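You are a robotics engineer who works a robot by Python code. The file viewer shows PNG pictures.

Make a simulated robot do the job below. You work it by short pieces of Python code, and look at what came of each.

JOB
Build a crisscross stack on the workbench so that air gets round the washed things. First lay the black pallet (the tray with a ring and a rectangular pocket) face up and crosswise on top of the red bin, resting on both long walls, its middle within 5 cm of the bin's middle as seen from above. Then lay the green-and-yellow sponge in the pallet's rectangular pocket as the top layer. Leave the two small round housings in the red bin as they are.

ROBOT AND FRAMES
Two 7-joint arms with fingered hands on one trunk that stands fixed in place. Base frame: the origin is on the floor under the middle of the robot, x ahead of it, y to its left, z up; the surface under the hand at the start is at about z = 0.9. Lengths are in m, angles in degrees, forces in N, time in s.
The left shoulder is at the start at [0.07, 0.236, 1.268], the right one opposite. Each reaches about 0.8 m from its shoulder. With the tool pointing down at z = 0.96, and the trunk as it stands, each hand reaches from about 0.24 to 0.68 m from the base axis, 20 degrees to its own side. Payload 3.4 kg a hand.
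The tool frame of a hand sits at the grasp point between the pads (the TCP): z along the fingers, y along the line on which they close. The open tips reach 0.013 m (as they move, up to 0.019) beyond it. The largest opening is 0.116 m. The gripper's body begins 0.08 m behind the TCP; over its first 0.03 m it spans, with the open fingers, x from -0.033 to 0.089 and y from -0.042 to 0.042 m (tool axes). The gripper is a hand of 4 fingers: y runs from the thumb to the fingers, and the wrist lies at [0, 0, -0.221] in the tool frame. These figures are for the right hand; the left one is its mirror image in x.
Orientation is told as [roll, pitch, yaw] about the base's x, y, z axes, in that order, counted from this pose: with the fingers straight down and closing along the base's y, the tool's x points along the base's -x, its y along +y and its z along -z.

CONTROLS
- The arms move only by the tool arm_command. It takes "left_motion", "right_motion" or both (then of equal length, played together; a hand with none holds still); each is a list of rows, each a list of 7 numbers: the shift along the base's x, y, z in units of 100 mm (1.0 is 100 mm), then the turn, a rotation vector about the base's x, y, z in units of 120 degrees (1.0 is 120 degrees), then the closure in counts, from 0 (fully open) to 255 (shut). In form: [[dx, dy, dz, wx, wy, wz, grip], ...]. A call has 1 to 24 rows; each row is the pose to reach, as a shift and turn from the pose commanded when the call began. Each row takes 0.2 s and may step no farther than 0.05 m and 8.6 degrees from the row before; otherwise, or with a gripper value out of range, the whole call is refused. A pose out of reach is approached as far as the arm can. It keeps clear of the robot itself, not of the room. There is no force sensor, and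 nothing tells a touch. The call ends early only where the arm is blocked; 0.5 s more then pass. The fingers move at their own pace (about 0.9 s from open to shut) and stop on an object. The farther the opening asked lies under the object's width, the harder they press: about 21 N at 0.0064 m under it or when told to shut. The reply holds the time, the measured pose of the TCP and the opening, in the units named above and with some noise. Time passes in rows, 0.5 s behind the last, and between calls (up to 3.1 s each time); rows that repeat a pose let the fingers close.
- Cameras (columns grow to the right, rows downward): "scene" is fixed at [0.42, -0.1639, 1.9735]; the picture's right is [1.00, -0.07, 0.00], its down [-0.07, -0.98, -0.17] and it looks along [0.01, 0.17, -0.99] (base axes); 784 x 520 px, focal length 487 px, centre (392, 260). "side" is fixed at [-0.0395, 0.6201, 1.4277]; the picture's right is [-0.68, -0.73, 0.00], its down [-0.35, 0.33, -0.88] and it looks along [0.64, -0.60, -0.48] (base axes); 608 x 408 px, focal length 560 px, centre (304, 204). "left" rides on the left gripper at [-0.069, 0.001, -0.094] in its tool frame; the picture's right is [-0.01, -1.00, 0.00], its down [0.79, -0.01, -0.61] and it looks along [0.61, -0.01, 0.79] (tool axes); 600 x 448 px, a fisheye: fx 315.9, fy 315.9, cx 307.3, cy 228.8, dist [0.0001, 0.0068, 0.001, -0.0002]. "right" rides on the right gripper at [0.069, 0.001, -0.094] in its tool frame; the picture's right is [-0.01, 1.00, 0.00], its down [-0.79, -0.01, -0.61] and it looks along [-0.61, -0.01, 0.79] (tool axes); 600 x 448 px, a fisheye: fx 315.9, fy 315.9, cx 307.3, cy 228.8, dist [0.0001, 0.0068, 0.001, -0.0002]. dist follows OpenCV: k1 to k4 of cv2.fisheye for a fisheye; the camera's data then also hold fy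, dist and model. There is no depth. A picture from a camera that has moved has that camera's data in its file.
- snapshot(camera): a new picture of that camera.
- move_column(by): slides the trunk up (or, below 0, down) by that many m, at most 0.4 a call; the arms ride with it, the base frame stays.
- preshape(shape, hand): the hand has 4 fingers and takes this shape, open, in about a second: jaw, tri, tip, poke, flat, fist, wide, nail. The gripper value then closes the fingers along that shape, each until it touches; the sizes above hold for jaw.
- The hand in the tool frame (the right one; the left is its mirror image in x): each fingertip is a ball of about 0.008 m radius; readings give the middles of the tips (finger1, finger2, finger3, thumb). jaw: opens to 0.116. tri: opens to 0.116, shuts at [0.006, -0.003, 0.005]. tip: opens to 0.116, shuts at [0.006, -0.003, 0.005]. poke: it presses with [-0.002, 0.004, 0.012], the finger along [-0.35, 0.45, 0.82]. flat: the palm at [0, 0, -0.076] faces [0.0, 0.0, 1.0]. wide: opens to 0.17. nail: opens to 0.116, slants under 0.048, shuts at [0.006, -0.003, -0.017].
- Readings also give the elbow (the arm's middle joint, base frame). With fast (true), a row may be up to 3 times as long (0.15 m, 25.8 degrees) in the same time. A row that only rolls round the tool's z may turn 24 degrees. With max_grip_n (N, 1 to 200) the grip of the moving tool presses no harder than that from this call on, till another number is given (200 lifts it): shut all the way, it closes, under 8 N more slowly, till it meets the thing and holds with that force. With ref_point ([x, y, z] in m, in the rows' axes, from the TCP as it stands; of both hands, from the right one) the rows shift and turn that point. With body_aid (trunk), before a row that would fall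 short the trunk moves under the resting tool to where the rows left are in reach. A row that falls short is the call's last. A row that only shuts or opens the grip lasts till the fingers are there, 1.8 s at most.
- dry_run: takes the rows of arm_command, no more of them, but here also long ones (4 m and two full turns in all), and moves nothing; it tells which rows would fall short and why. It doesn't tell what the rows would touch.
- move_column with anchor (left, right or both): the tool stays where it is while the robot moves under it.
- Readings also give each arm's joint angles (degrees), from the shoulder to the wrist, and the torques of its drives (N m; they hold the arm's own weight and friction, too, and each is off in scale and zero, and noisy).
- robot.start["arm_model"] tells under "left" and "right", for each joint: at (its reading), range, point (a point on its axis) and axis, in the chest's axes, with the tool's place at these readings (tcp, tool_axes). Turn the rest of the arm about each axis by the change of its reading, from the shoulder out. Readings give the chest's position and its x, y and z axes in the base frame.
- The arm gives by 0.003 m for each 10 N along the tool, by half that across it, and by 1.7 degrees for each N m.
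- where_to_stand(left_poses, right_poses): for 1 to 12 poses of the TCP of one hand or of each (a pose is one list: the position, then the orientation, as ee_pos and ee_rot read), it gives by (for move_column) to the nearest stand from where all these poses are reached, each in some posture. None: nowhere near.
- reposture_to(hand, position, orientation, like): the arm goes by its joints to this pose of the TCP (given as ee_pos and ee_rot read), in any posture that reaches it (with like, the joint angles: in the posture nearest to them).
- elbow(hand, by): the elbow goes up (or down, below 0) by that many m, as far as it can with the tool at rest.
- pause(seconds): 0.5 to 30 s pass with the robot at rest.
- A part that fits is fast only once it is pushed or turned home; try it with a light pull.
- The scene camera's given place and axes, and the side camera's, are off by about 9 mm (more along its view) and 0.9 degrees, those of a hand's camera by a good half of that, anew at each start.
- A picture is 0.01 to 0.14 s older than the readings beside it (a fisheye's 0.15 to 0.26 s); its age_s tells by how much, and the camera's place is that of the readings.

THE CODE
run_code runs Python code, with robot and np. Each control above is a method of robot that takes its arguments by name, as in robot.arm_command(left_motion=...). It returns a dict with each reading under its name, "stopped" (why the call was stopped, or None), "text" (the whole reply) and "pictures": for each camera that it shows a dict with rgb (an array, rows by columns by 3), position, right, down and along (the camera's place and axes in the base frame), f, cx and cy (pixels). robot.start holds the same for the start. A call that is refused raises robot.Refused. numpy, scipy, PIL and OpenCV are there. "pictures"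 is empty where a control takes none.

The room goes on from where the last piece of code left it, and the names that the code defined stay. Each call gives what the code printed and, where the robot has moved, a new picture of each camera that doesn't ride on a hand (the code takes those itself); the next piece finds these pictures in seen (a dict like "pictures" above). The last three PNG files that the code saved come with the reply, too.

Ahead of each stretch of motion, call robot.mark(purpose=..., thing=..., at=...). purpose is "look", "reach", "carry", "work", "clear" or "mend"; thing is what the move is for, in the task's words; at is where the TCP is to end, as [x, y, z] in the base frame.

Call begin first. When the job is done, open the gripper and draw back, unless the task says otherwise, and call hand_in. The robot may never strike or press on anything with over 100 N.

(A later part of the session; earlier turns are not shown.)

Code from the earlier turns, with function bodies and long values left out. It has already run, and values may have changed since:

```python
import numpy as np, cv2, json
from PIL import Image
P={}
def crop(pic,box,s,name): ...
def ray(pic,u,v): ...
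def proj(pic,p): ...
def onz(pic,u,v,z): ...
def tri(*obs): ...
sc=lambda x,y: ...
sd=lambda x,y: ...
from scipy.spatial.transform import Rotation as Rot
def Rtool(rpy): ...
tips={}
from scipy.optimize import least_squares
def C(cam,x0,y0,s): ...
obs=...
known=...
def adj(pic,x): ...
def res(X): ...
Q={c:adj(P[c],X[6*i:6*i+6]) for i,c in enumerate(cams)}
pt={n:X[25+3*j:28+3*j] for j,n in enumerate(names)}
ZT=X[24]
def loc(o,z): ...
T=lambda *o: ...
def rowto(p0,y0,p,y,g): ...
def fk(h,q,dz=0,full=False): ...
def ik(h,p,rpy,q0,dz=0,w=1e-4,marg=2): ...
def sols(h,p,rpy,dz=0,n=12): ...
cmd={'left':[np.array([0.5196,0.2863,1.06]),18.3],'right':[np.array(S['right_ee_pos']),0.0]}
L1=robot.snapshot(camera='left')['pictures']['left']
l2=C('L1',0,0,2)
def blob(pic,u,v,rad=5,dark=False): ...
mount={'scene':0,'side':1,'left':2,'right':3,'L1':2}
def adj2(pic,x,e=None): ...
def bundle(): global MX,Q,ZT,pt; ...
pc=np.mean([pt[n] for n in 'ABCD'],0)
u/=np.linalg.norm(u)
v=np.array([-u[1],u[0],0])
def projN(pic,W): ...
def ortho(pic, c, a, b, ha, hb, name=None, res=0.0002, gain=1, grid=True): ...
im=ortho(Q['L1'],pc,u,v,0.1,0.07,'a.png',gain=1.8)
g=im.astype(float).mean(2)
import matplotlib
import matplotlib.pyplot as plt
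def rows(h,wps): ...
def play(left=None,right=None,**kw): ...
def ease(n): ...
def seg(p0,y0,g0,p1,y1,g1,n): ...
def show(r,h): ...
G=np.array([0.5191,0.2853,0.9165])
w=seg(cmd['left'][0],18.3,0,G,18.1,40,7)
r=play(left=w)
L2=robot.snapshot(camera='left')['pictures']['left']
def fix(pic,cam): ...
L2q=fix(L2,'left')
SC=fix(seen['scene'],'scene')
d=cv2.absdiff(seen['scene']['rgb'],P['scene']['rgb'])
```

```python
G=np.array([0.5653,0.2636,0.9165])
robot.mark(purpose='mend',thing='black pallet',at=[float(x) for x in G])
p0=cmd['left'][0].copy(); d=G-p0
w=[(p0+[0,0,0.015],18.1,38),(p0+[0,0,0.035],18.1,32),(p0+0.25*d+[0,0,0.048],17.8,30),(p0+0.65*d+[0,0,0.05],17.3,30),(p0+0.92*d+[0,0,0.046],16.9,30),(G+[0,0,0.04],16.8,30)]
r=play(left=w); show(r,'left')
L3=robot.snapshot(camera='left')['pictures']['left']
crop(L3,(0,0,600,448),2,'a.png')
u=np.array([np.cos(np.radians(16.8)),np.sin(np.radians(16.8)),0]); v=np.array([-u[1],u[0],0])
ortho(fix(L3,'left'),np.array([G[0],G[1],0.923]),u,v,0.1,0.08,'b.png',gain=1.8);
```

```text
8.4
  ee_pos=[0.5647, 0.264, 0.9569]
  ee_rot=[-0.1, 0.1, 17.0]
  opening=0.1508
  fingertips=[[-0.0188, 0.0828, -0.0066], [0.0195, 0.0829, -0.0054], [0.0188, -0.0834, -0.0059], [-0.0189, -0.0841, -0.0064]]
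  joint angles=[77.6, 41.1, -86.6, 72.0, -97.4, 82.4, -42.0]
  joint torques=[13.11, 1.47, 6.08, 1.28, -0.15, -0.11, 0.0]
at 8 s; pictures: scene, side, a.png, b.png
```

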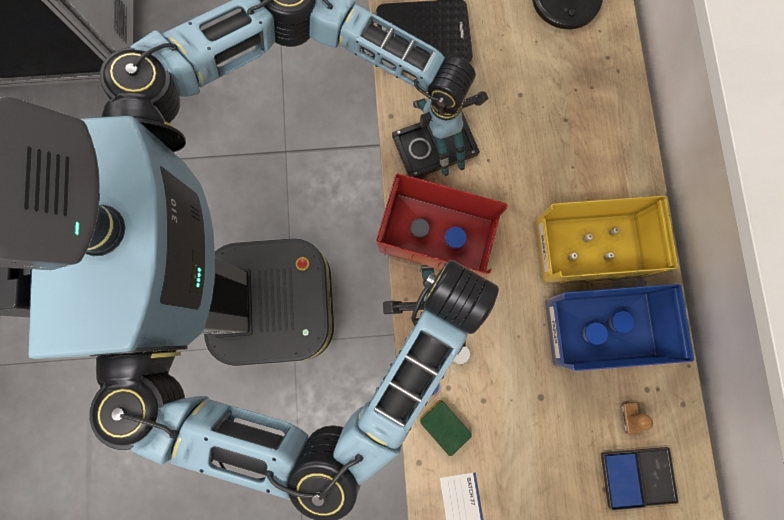

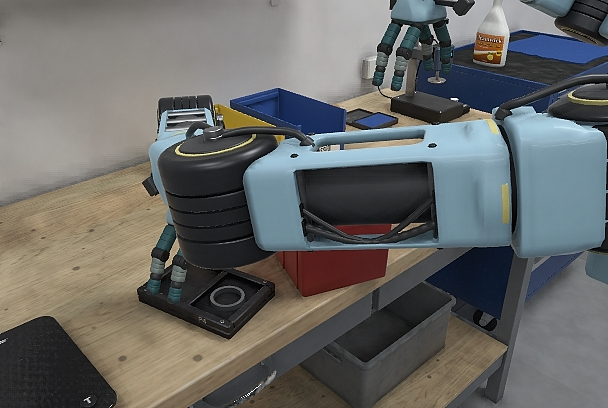

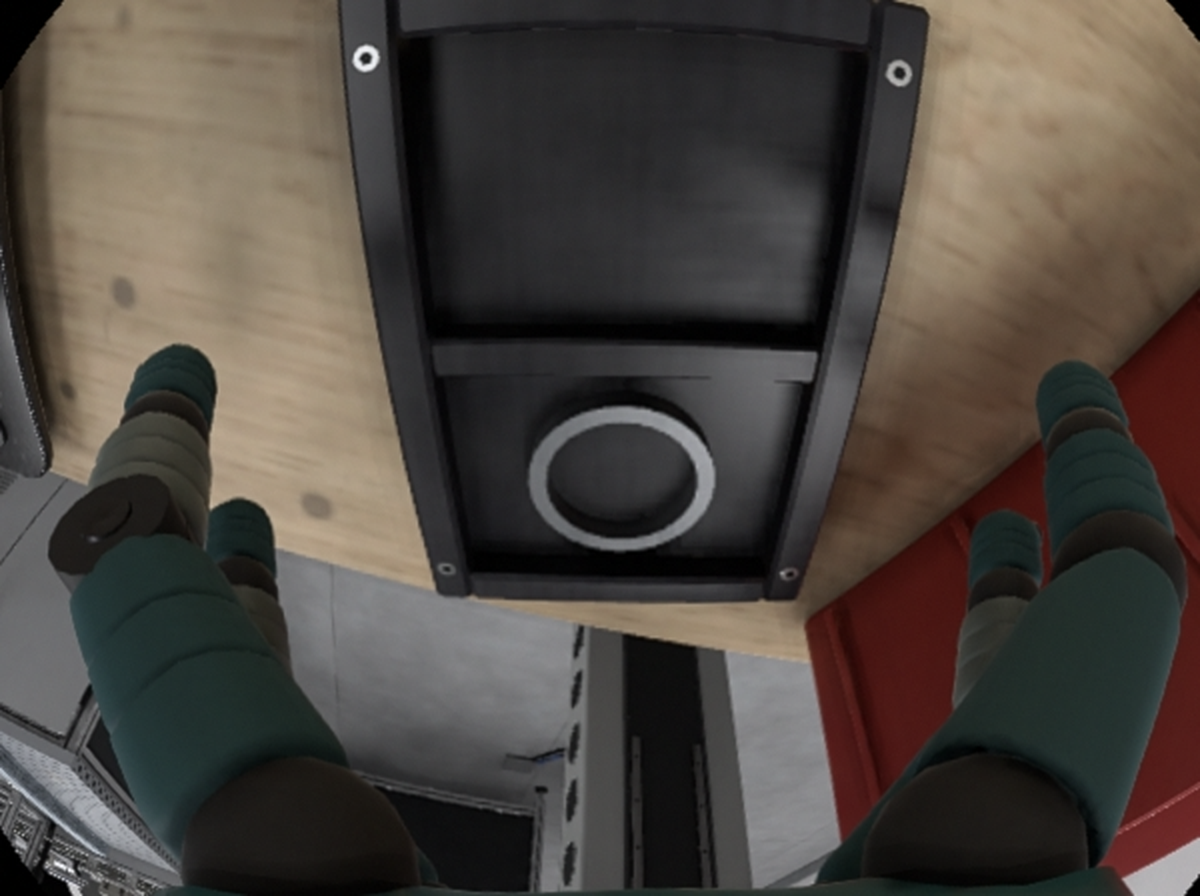

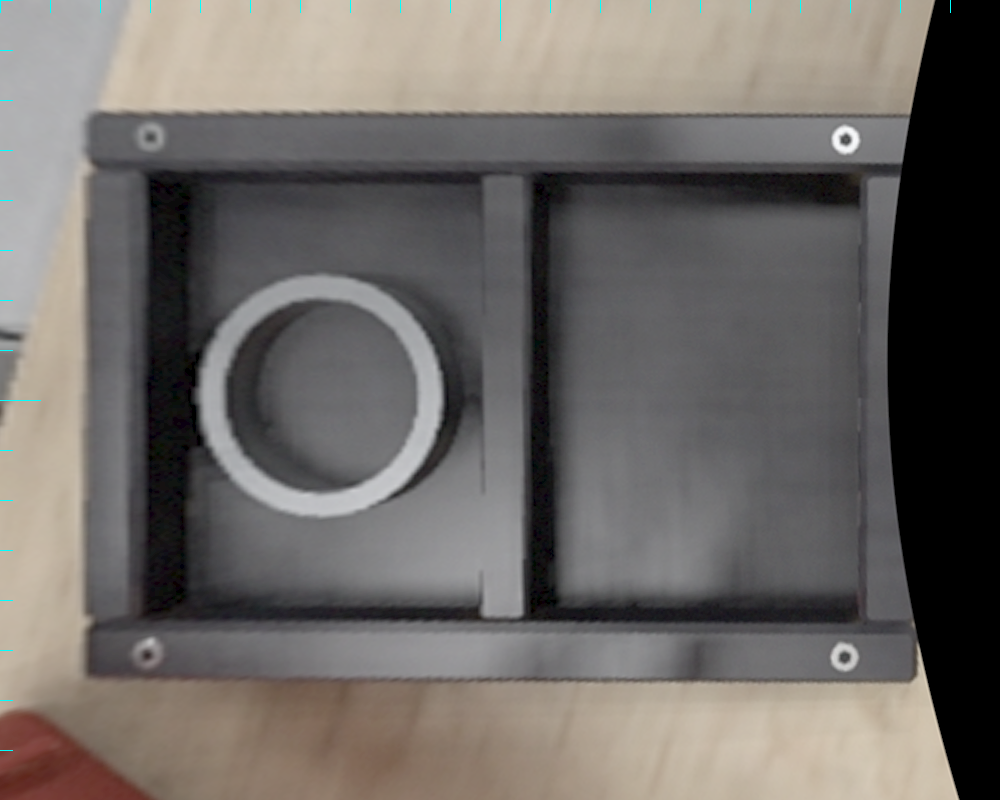

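```python
G=np.array([0.5647,0.2640,0.9155])
robot.mark(purpose='reach',thing='black pallet',at=[float(x) for x in G])
w=seg(cmd['left'][0],16.8,30,G,16.6,42,4)+[(G,16.6,255)]
r=play(left=w,max_grip_n=20); show(r,'left')
L4=robot.snapshot(camera='left')['pictures']['left']
crop(L4,(0,0,600,448),2,'a.png')
```

```text
10.9
  ee_pos=[0.5651, 0.2653, 0.9165]
  ee_rot=[-0.1, 0.4, 16.5]
  opening=0.1256
  fingertips=[[-0.0193, 0.0699, 0.0023], [0.0193, 0.0698, 0.002], [0.019, -0.0681, 0.003], [-0.0191, -0.0706, 0.0019]]
  joint angles=[73.8, 39.2, -87.7, 68.2, -98.7, 77.9, -43.8]
  joint torques=[13.46, 1.36, 5.74, 1.02, -0.13, 0.08, -0.05]
at 11 s; pictures: scene, side, a.png
```

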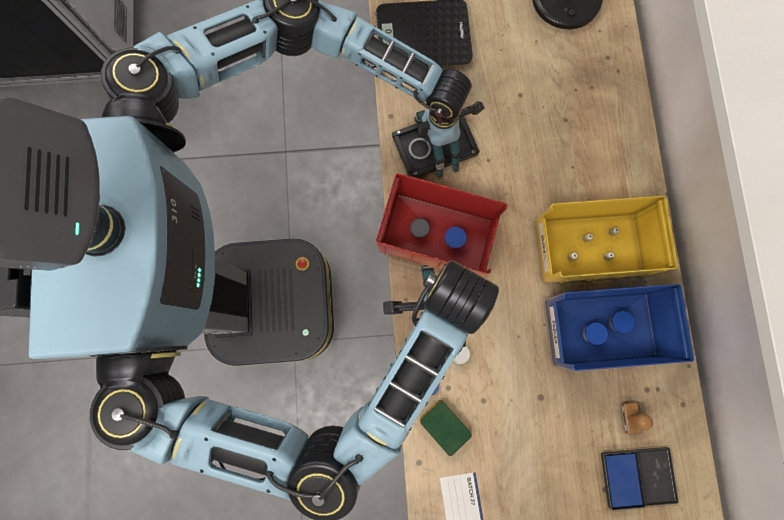

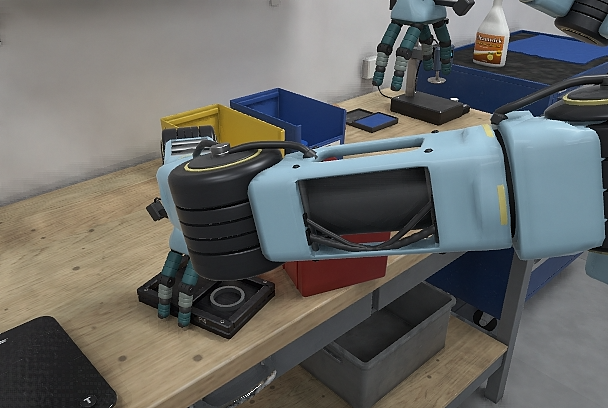

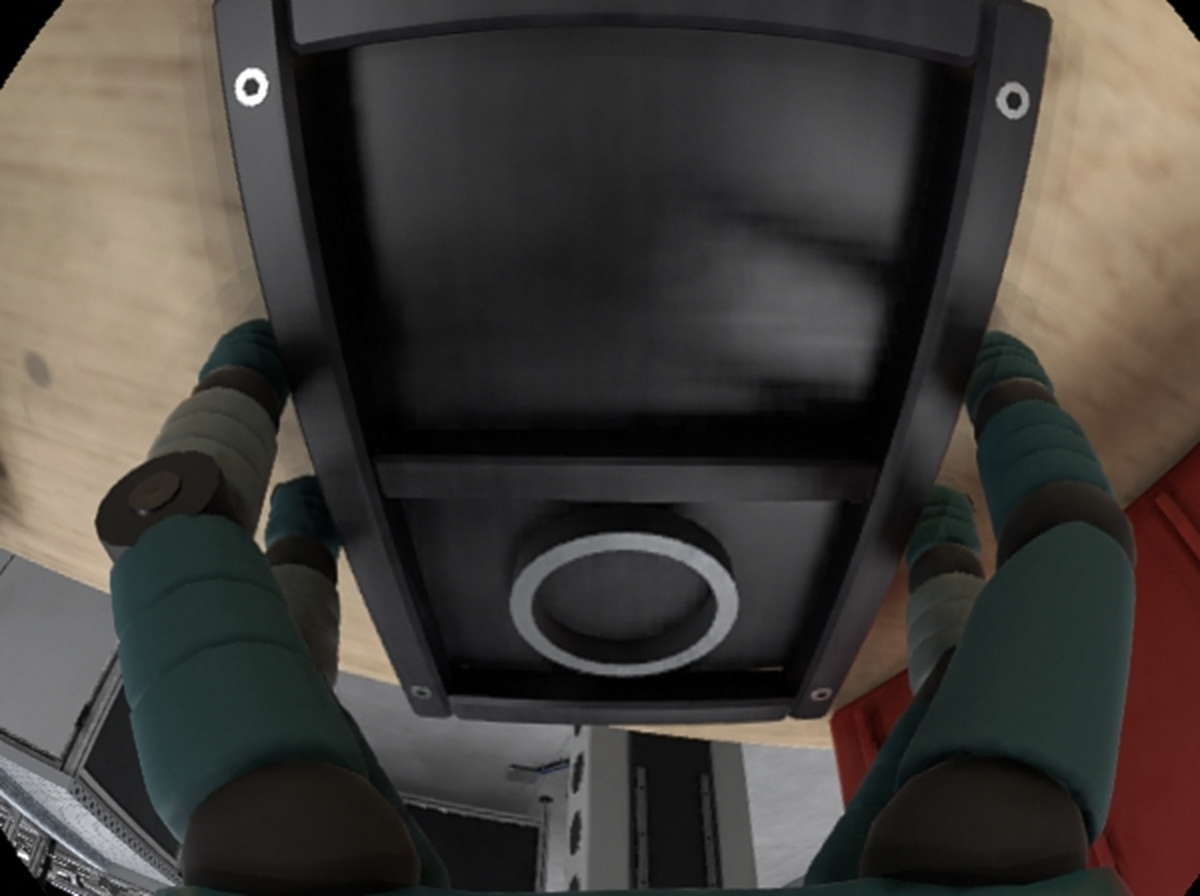

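```python
robot.mark(purpose='carry',thing='black pallet',at=[0.548,0.052,1.04])
w=[(G+[0,0,dz],16.6,255) for dz in (0.004,0.012,0.022,0.03)]
r=play(left=w); show(r,'left')
L5=robot.snapshot(camera='left')['pictures']['left']
crop(L5,(0,0,600,448),2,'a.png')
```

```text
12.2
  ee_pos=[0.5652, 0.264, 0.9474]
  ee_rot=[-0.1, 0.3, 16.5]
  opening=0.1116
  fingertips=[[-0.0194, 0.0666, 0.0035], [0.0188, 0.0663, 0.0049], [0.0193, -0.0647, 0.004], [-0.0193, -0.0643, 0.0037]]
  joint angles=[76.3, 40.6, -86.8, 71.1, -97.9, 81.2, -42.7]
  joint torques=[15.71, 0.63, 7.42, 1.01, -0.01, 0.05, -0.08]
at 12 s; pictures: scene, side, a.png
```

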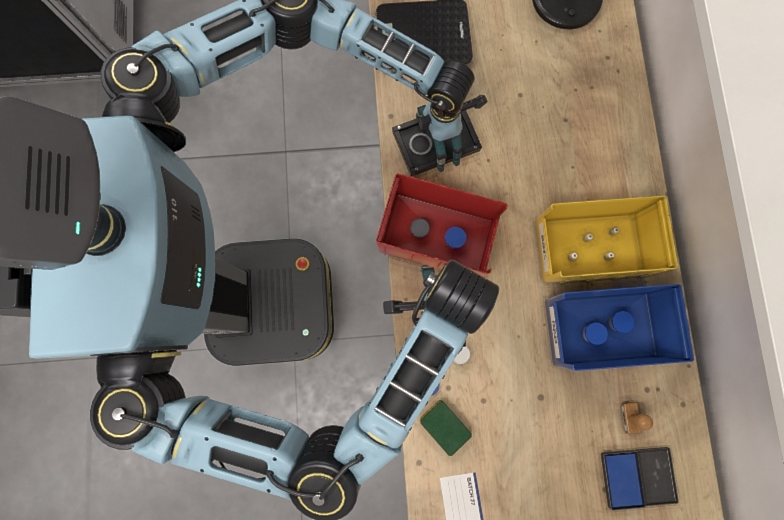

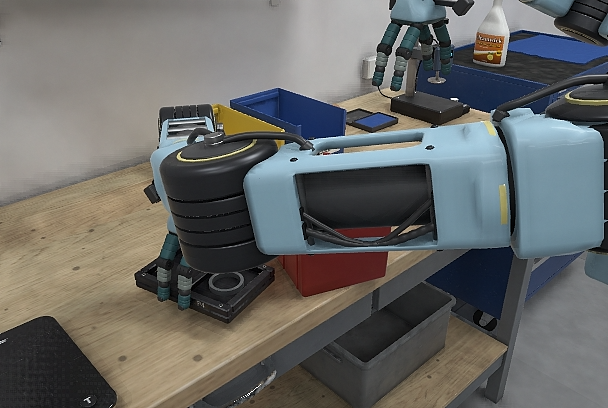

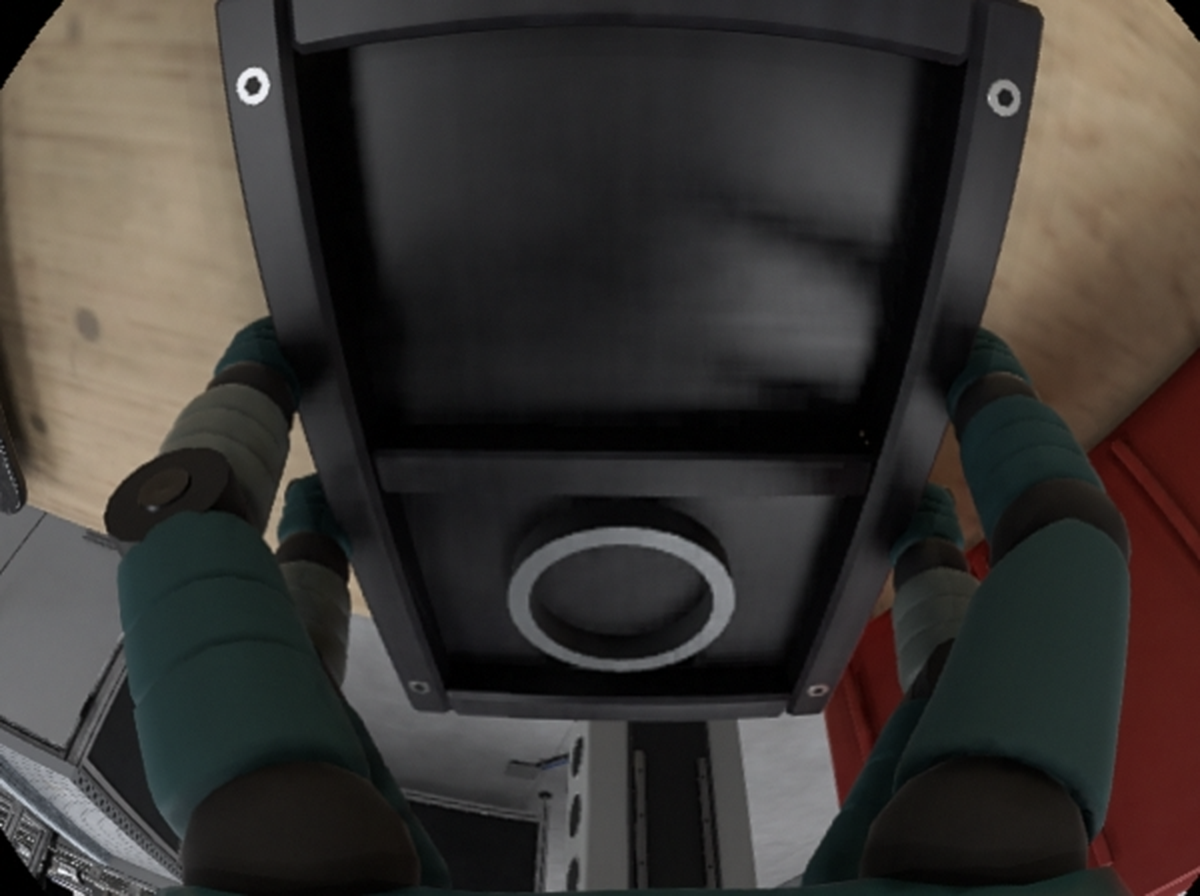

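```python
SCR={'A':[-0.07,0.052,0],'B':[0.07,0.052,0],'C':[0.07,-0.052,0],'D':[-0.07,-0.052,0]}
def pnp(views,x0):
    def f(x):
        R=Rot.from_euler('xyz',x[3:],degrees=True).as_matrix()
        return np.concatenate([proj(pic,x[:3]+R@np.array(SCR[n]))-uv for pic,d in views for n,uv in d.items()])
    s=least_squares(f,x0,x_scale=[.001]*3+[1]*3); return s.x,np.abs(s.fun).max()
h2=lambda d:{k:np.array(x)/2 for k,x in d.items()}
print('L3',pnp([(fix(L3,'left'),h2({'A':(447,569),'B':(366,58),'C':(899,73),'D':(789,574)}))],[0.565,0.264,0.92,0,0,17]))
print('L4',pnp([(fix(L4,'left'),h2({'A':(421,692),'B':(251,87),'C':(1013,100),'D':(821,694)}))],[0.565,0.264,0.92,0,0,17]))
print('L5',pnp([(fix(L5,'left'),h2({'A':(419,686),'B':(253,86),'C':(1004,97),'D':(818,690)}))],[0.565,0.264,0.95,0,0,17]),r['left_ee_pos'],r['left_ee_rot'])
bc=np.mean([pt[n] for n in ['bNL','bNR','bFL','bFR']],0)
bu=pt['bFL']-pt['bNL']+pt['bFR']-pt['bNR'];bu[2]=0;bu/=np.linalg.norm(bu); bv=np.array([-bu[1],bu[0],0]); byaw=np.degrees(np.arctan2(bu[1],bu[0]))
print(bc,byaw)
def sm(x): x=np.clip(x,0,1); return 0.5-0.5*np.cos(np.pi*x)
def trap(x,a=0.2):
    x=np.clip(x,0,1); k=1/(1-a)
    return k*x*x/(2*a) if x<a else (1-k*(1-x)**2/(2*a) if x>1-a else k*(x-a/2))
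N=20; p0=cmd['left'][0].copy(); H=np.array([bc[0],bc[1],1.062]); wl=[]
for i in range(1,N+1):
    xy=p0[:2]+(H[:2]-p0[:2])*sm((i-5)/14)
    z=p0[2]+(1.085-p0[2])*sm(i/7)+(H[2]-1.085)*sm((i-15)/5)
    wl.append((np.array([*xy,z]),16.6+(byaw-90-16.6)*trap(i/N),255))
SH=np.array([0.528,-0.357,1.02])
wr=seg(cmd['right'][0],0,0,SH,-51.5,50,14); wr+=[wr[-1]]*(N-14)
print(robot.dry_run(left_motion=rows('left',wl),right_motion=rows('right',wr))['text'])
print(np.abs(np.diff([x[1] for x in wl])).max())
```

```text
L3 (array([ 0.5642,  0.264 ,  0.9222, -0.0832, -0.0072, 16.5793]), np.float64(0.2695162451792612))
L4 (array([ 0.5639,  0.2646,  0.9249, -0.1236,  0.0835, 16.8989]), np.float64(0.13771901060349023))
L5 (array([ 0.5655,  0.2657,  0.9513, -0.39  ,  0.0818, 16.7901]), np.float64(0.3811719135007934)) [0.5652, 0.264, 0.9474] [-0.1, 0.3, 16.5]
[0.5478 0.0522 1.0237] -20.17451720703221
every row is in reach
left fingertips at the last pose, as now bent (base frame): [[0.603, 0.012, 1.058], [0.616, 0.047, 1.058], [0.493, 0.092, 1.058], [0.481, 0.056, 1.058]]
right fingertips at the last pose, as now bent (base frame): [[0.567, -0.301, 1.015], [0.591, -0.331, 1.015], [0.488, -0.413, 1.015], [0.464, -0.384, 1.015]]
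7.923407325439527
at 12 s; pictures: scene, side
```

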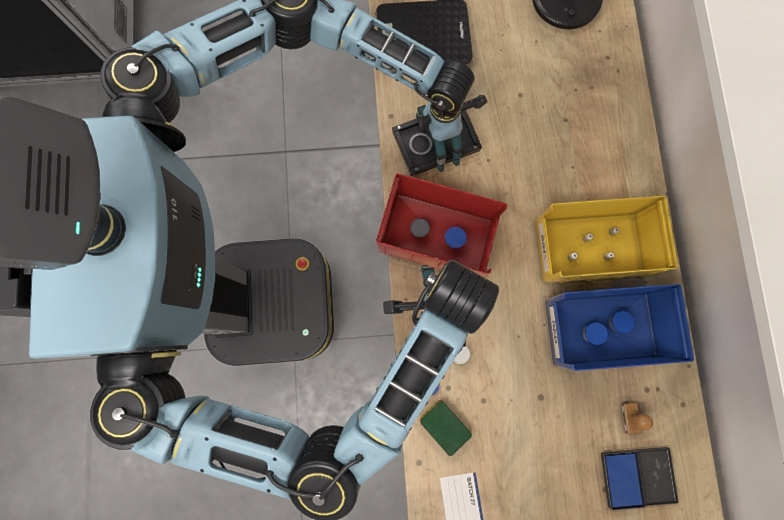

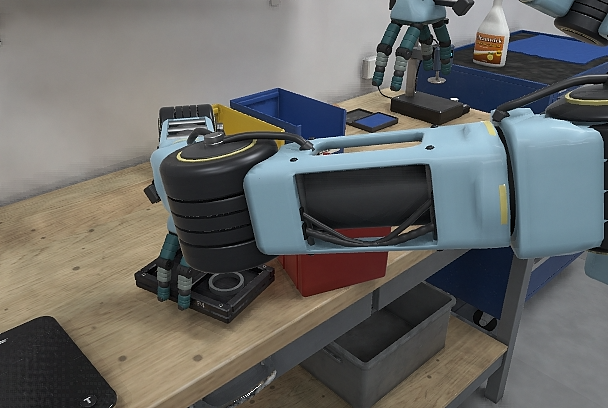

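```python
r=play(left=wl,right=wr); show(r,'left'); show(r,'right')
L6=robot.snapshot(camera='left')['pictures']['left']
R1=robot.snapshot(camera='right')['pictures']['right']
crop(L6,(0,0,600,448),2,'a.png'); crop(R1,(0,0,600,448),2,'b.png')
```

```text
17.3
  ee_pos=[0.5492, 0.0504, 1.0602]
  ee_rot=[-0.2, 0.1, -109.9]
  opening=0.1106
  fingertips=[[-0.0194, 0.0666, 0.0035], [0.0188, 0.0663, 0.0049], [0.0191, -0.0638, 0.004], [-0.0193, -0.0643, 0.0037]]
  joint angles=[89.2, 14.9, -85.2, 68.8, -92.5, 94.0, -146.1]
  joint torques=[16.21, 0.37, 7.34, 1.06, -0.03, 0.03, -0.02]
17.3
  ee_pos=[0.5279, -0.3582, 1.0209]
  ee_rot=[0.3, 0.0, -51.2]
  opening=0.0937
  fingertips=[[0.019, 0.0536, 0.0047], [-0.0196, 0.0542, 0.0045], [-0.0189, -0.0537, 0.0043], [0.0192, -0.0539, 0.0049]]
  joint angles=[84.0, 59.2, -85.3, 83.7, -93.1, 88.8, 165.6]
  joint torques=[12.93, 1.15, 6.66, 1.03, 0.02, 0.24, 0.03]
at 17 s; pictures: scene, side, a.png, b.png
```

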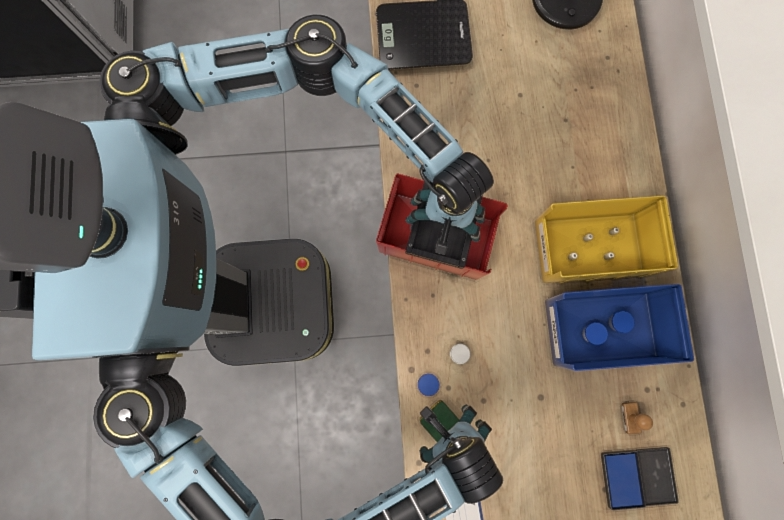

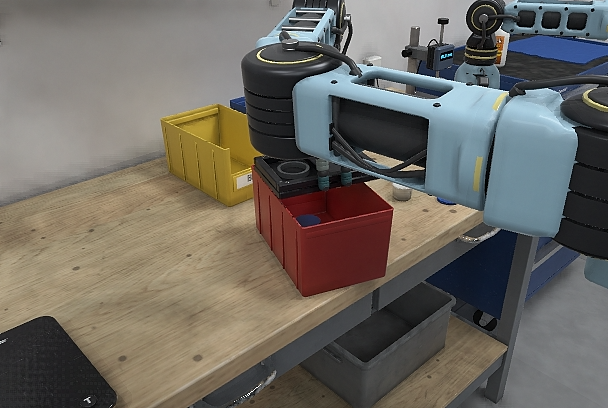

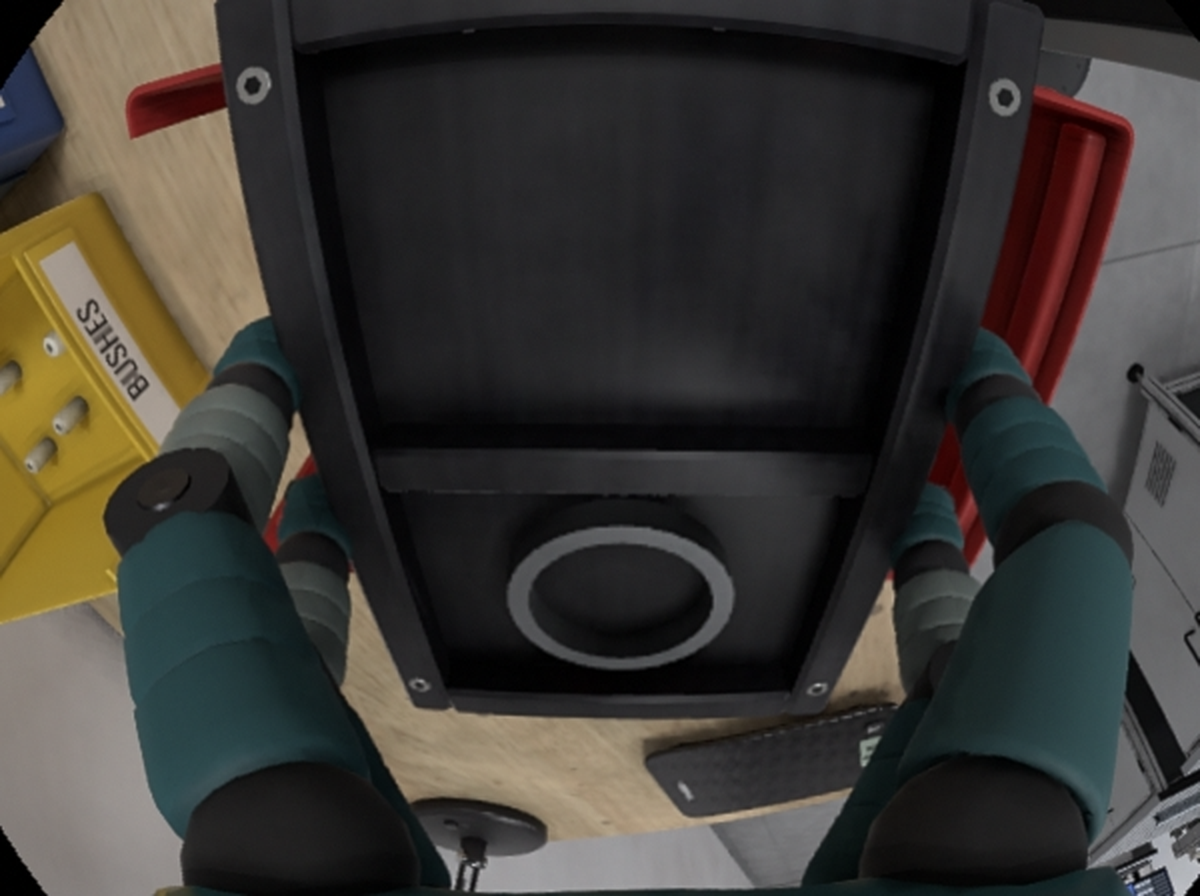

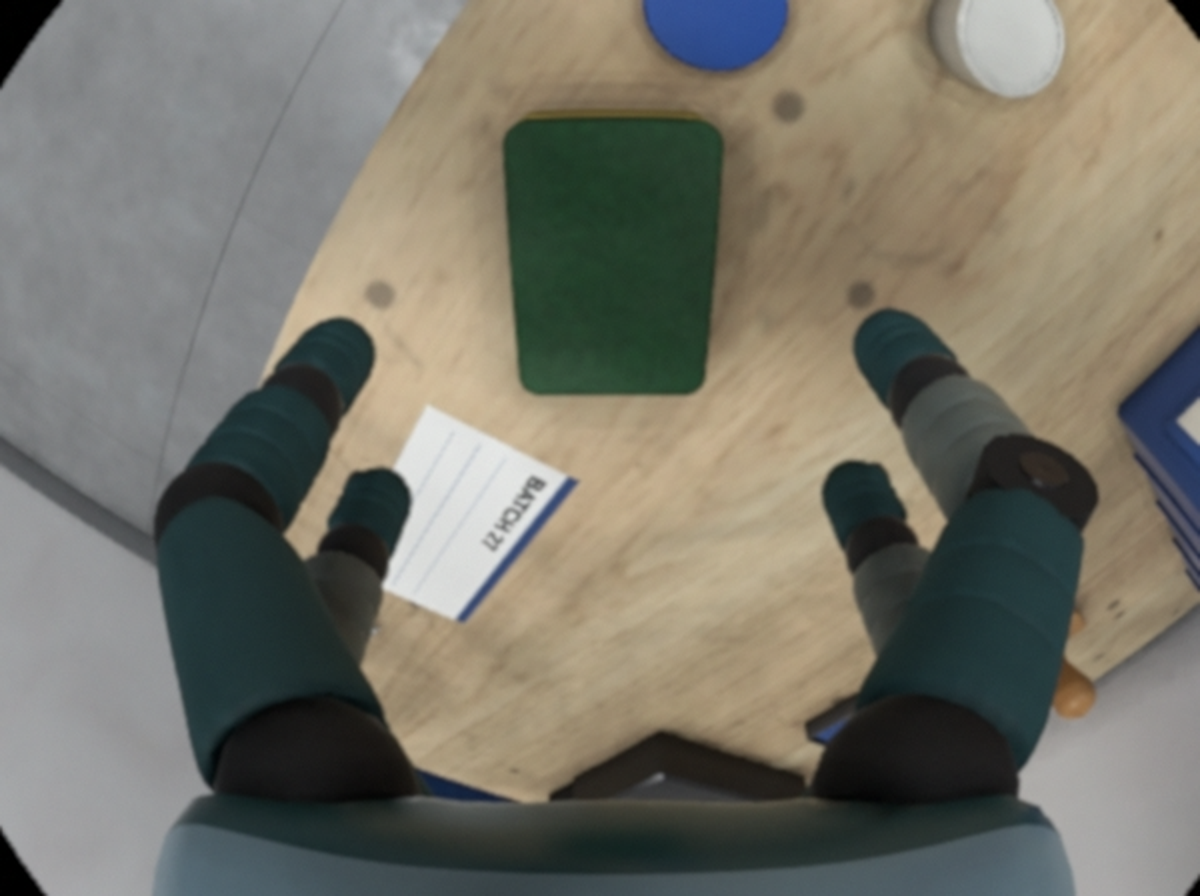

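```python
L6q=fix(L6,'left')
x,e=pnp([(L6q,h2({'A':(419,684),'B':(254,86),'C':(1005,97),'D':(817,689)}))],[0.548,0.05,1.06,0,0,-110]); print(x,e)
print('pallet rel bin',(x[:3]-bc)@bu,(x[:3]-bc)@bv,x[5]-byaw)
for n,(a,b) in {'FR':(129,93),'NR':(1131,122),'wallF':(220,66),'wallN':(1040,86)}.items():
    p=onz(L6q,a/2,b/2,bc[2]); print(n,p,(p-bc)@bu,(p-bc)@bv)
ortho(L6q,bc,bu,bv,0.14,0.11,'a.png',res=0.0003,gain=1.5);
crop(seen['side'],(235,130,405,250),7,'b.png')
```

```text
[   0.5493    0.0512    1.0657   -0.7362   -0.4441 -109.5816] 0.4661361409287679
pallet rel bin 0.001736892656539292 -0.0004199544939032329 -89.40707527750544
FR [ 0.6287 -0.0576  1.0237] 0.11380763987652717 -0.07519304717338636
NR [0.4131 0.0218 1.0237] -0.11595248793940624 -0.0750149960726302
wallF [ 0.6035 -0.0486  1.0237] 0.08702920774089072 -0.07541554557580603
wallN [0.4405 0.0107 1.0237] -0.08644568530066007 -0.07600244777588591
at 17 s; pictures: a.png, b.png
```

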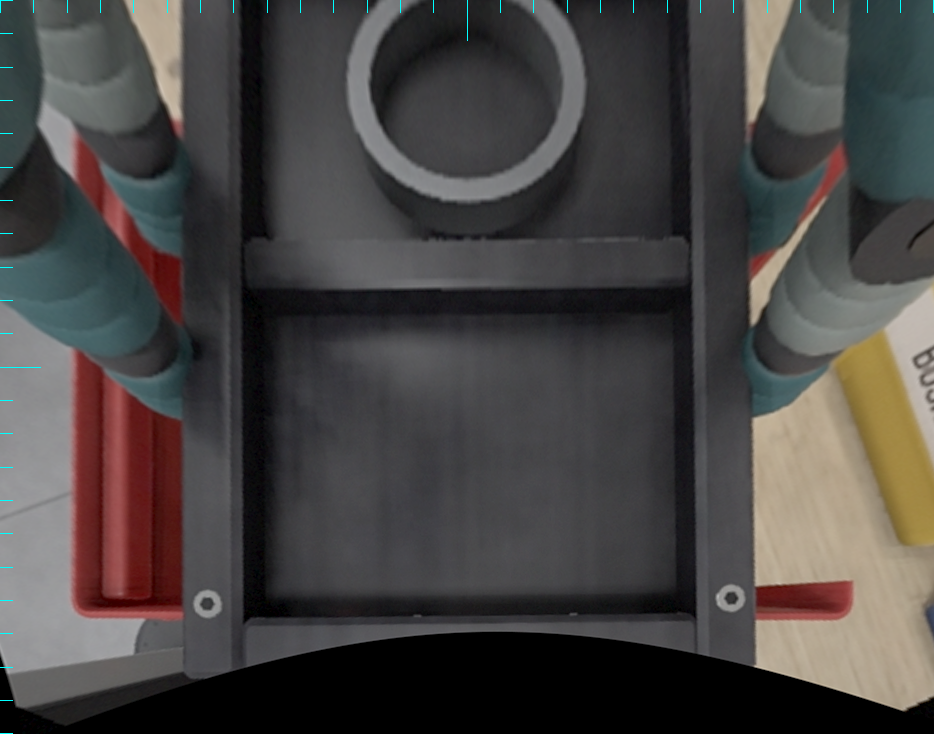

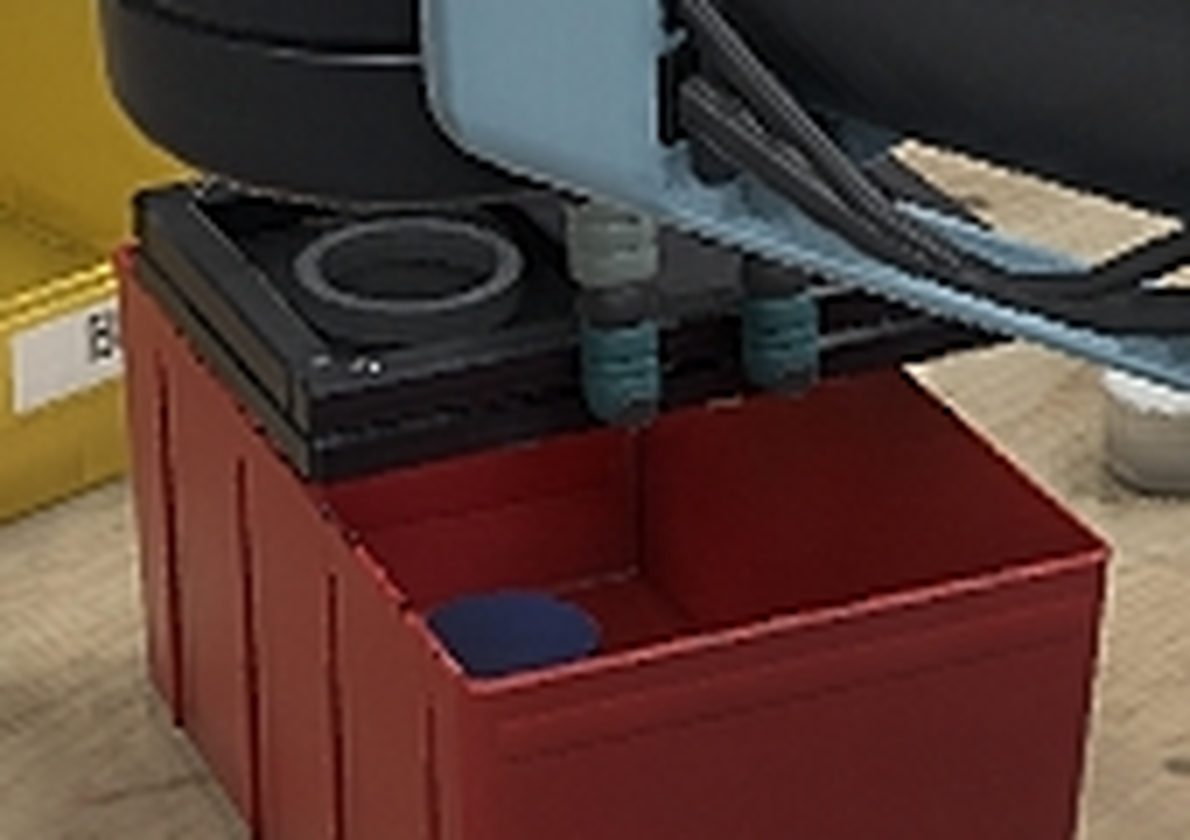

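```python
D=np.array([H[0]-0.001,H[1]+0.0003,1.0425])
w=seg(cmd['left'][0],cmd['left'][1],255,D,cmd['left'][1]-0.4,255,4)
r=play(left=w); show(r,'left')
L7=robot.snapshot(camera='left')['pictures']['left']
crop(L7,(0,0,600,448),2,'a.png')
s=robot.snapshot(camera='side')['pictures']['side']
crop(s,(235,130,405,250),7,'b.png')
```

```text
18.4
  ee_pos=[0.5476, 0.0513, 1.0447]
  ee_rot=[-0.2, 0.2, -110.4]
  opening=0.111
  fingertips=[[-0.0194, 0.0666, 0.0035], [0.0188, 0.0663, 0.0049], [0.0191, -0.0638, 0.004], [-0.0193, -0.0643, 0.0037]]
  joint angles=[87.7, 15.2, -86.1, 69.1, -93.4, 92.3, -146.7]
  joint torques=[14.99, 0.35, 6.74, 0.91, -0.04, -0.02, -0.06]
at 18 s; pictures: scene, side, a.png, b.png
```

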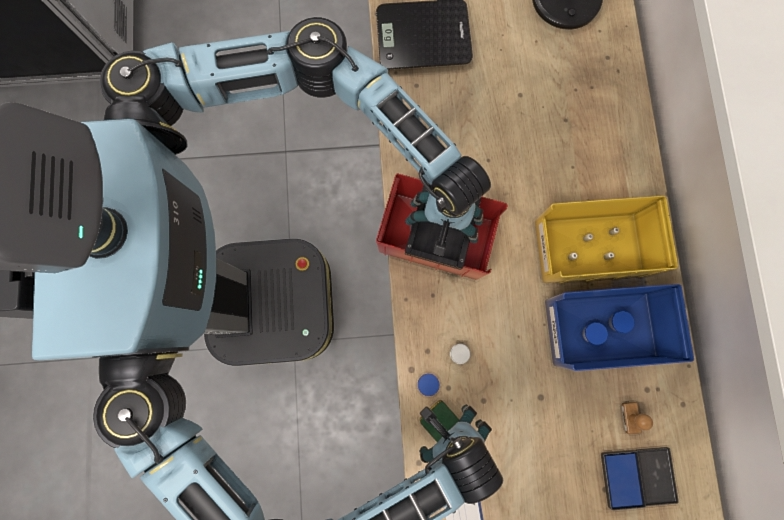

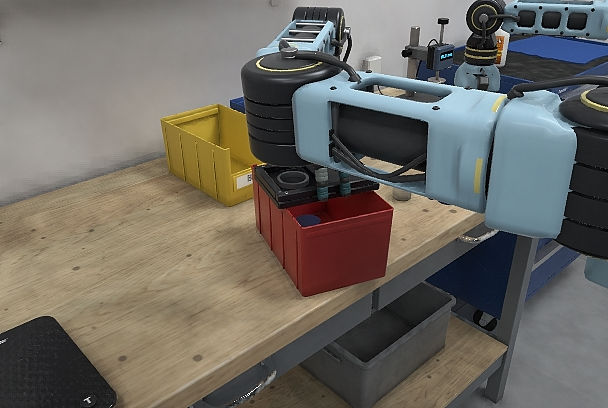

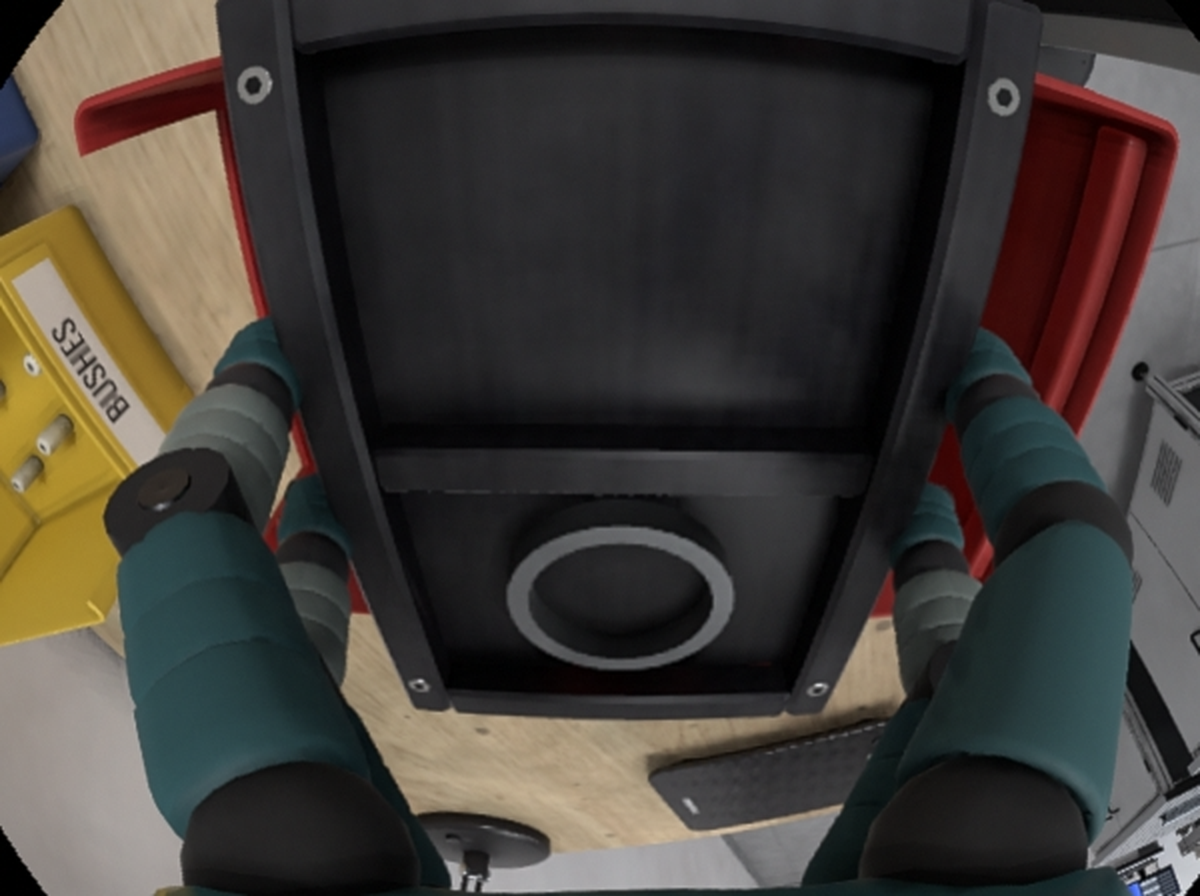

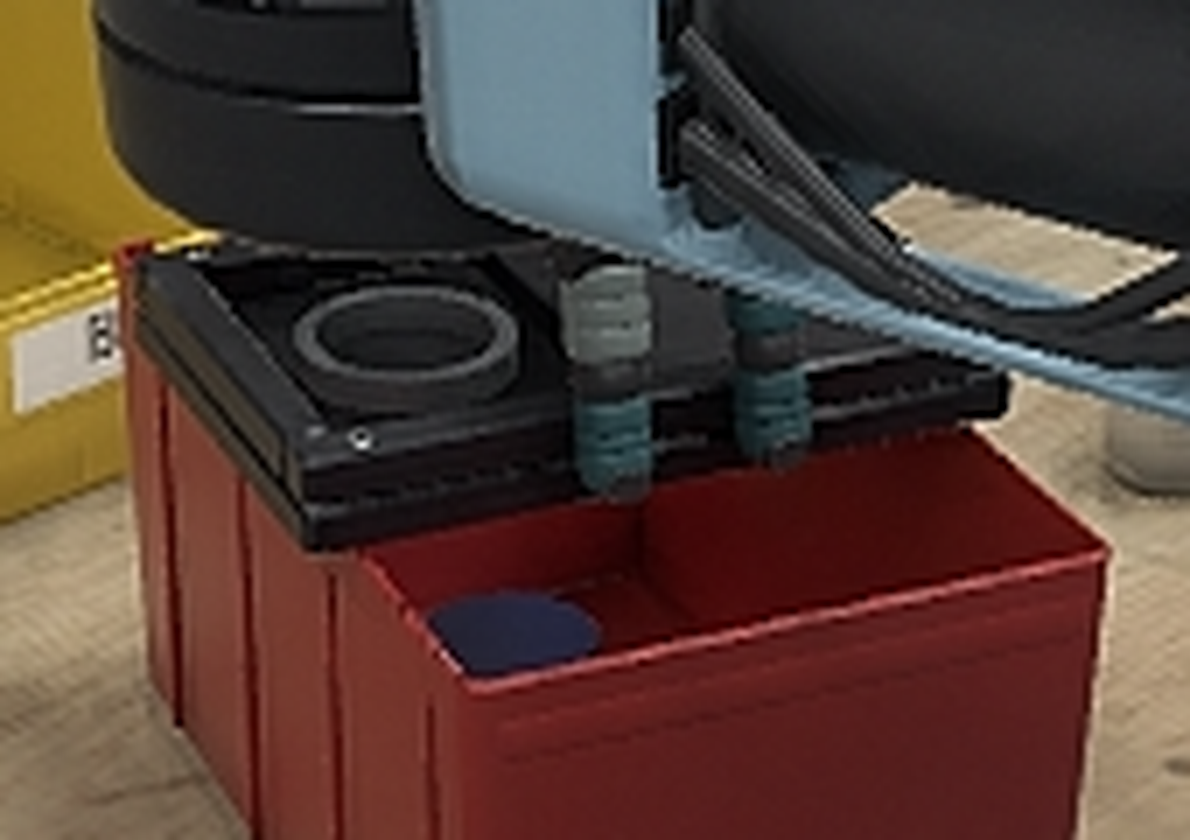

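```python
E=np.array([0.47,0.30,1.16])
robot.mark(purpose='clear',thing='black pallet',at=[float(x) for x in E])
p0,y0=cmd['left'][0].copy(),cmd['left'][1]
w=[(p0,y0,35)]
N=11
for i in range(1,N+1):
    s=sm((i-2.5)/(N-2.5))
    w.append((np.array([*(p0[:2]+(E[:2]-p0[:2])*s),p0[2]+(E[2]-p0[2])*sm(i/7)]),y0+35*s,35))
print(robot.dry_run(left_motion=rows('left',w))['text'])
print([round(float(np.linalg.norm(a[0]-b[0])),3) for a,b in zip(w,w[1:])])
r=play(left=w); show(r,'left')
SC2=robot.snapshot(camera='scene')['pictures']['scene']
ortho(fix(SC2,'scene'),np.array([bc[0],bc[1],1.0475]),bu,bv,0.14,0.11,'a.png',res=0.00025,gain=1.5);
```

```text
every row is in reach
left fingertips at the last pose, as now bent (base frame): [[0.539, 0.298, 1.156], [0.529, 0.335, 1.156], [0.403, 0.302, 1.156], [0.413, 0.266, 1.156]]
[0.006, 0.016, 0.024, 0.031, 0.04, 0.046, 0.048, 0.046, 0.038, 0.025, 0.009]
22.2
  ee_pos=[0.4704, 0.3024, 1.1595]
  ee_rot=[-0.2, -0.1, -75.6]
  opening=0.1465
  fingertips=[[-0.0189, 0.0823, -0.0045], [0.0194, 0.0827, -0.0048], [0.0189, -0.0804, -0.0056], [-0.0194, -0.0818, -0.0054]]
  joint angles=[96.5, 61.3, -77.8, 98.8, -83.8, 107.0, -126.8]
  joint torques=[10.71, -1.11, 6.27, 0.07, -0.06, 0.01, -0.01]
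at 22 s; pictures: scene, side, a.png
```

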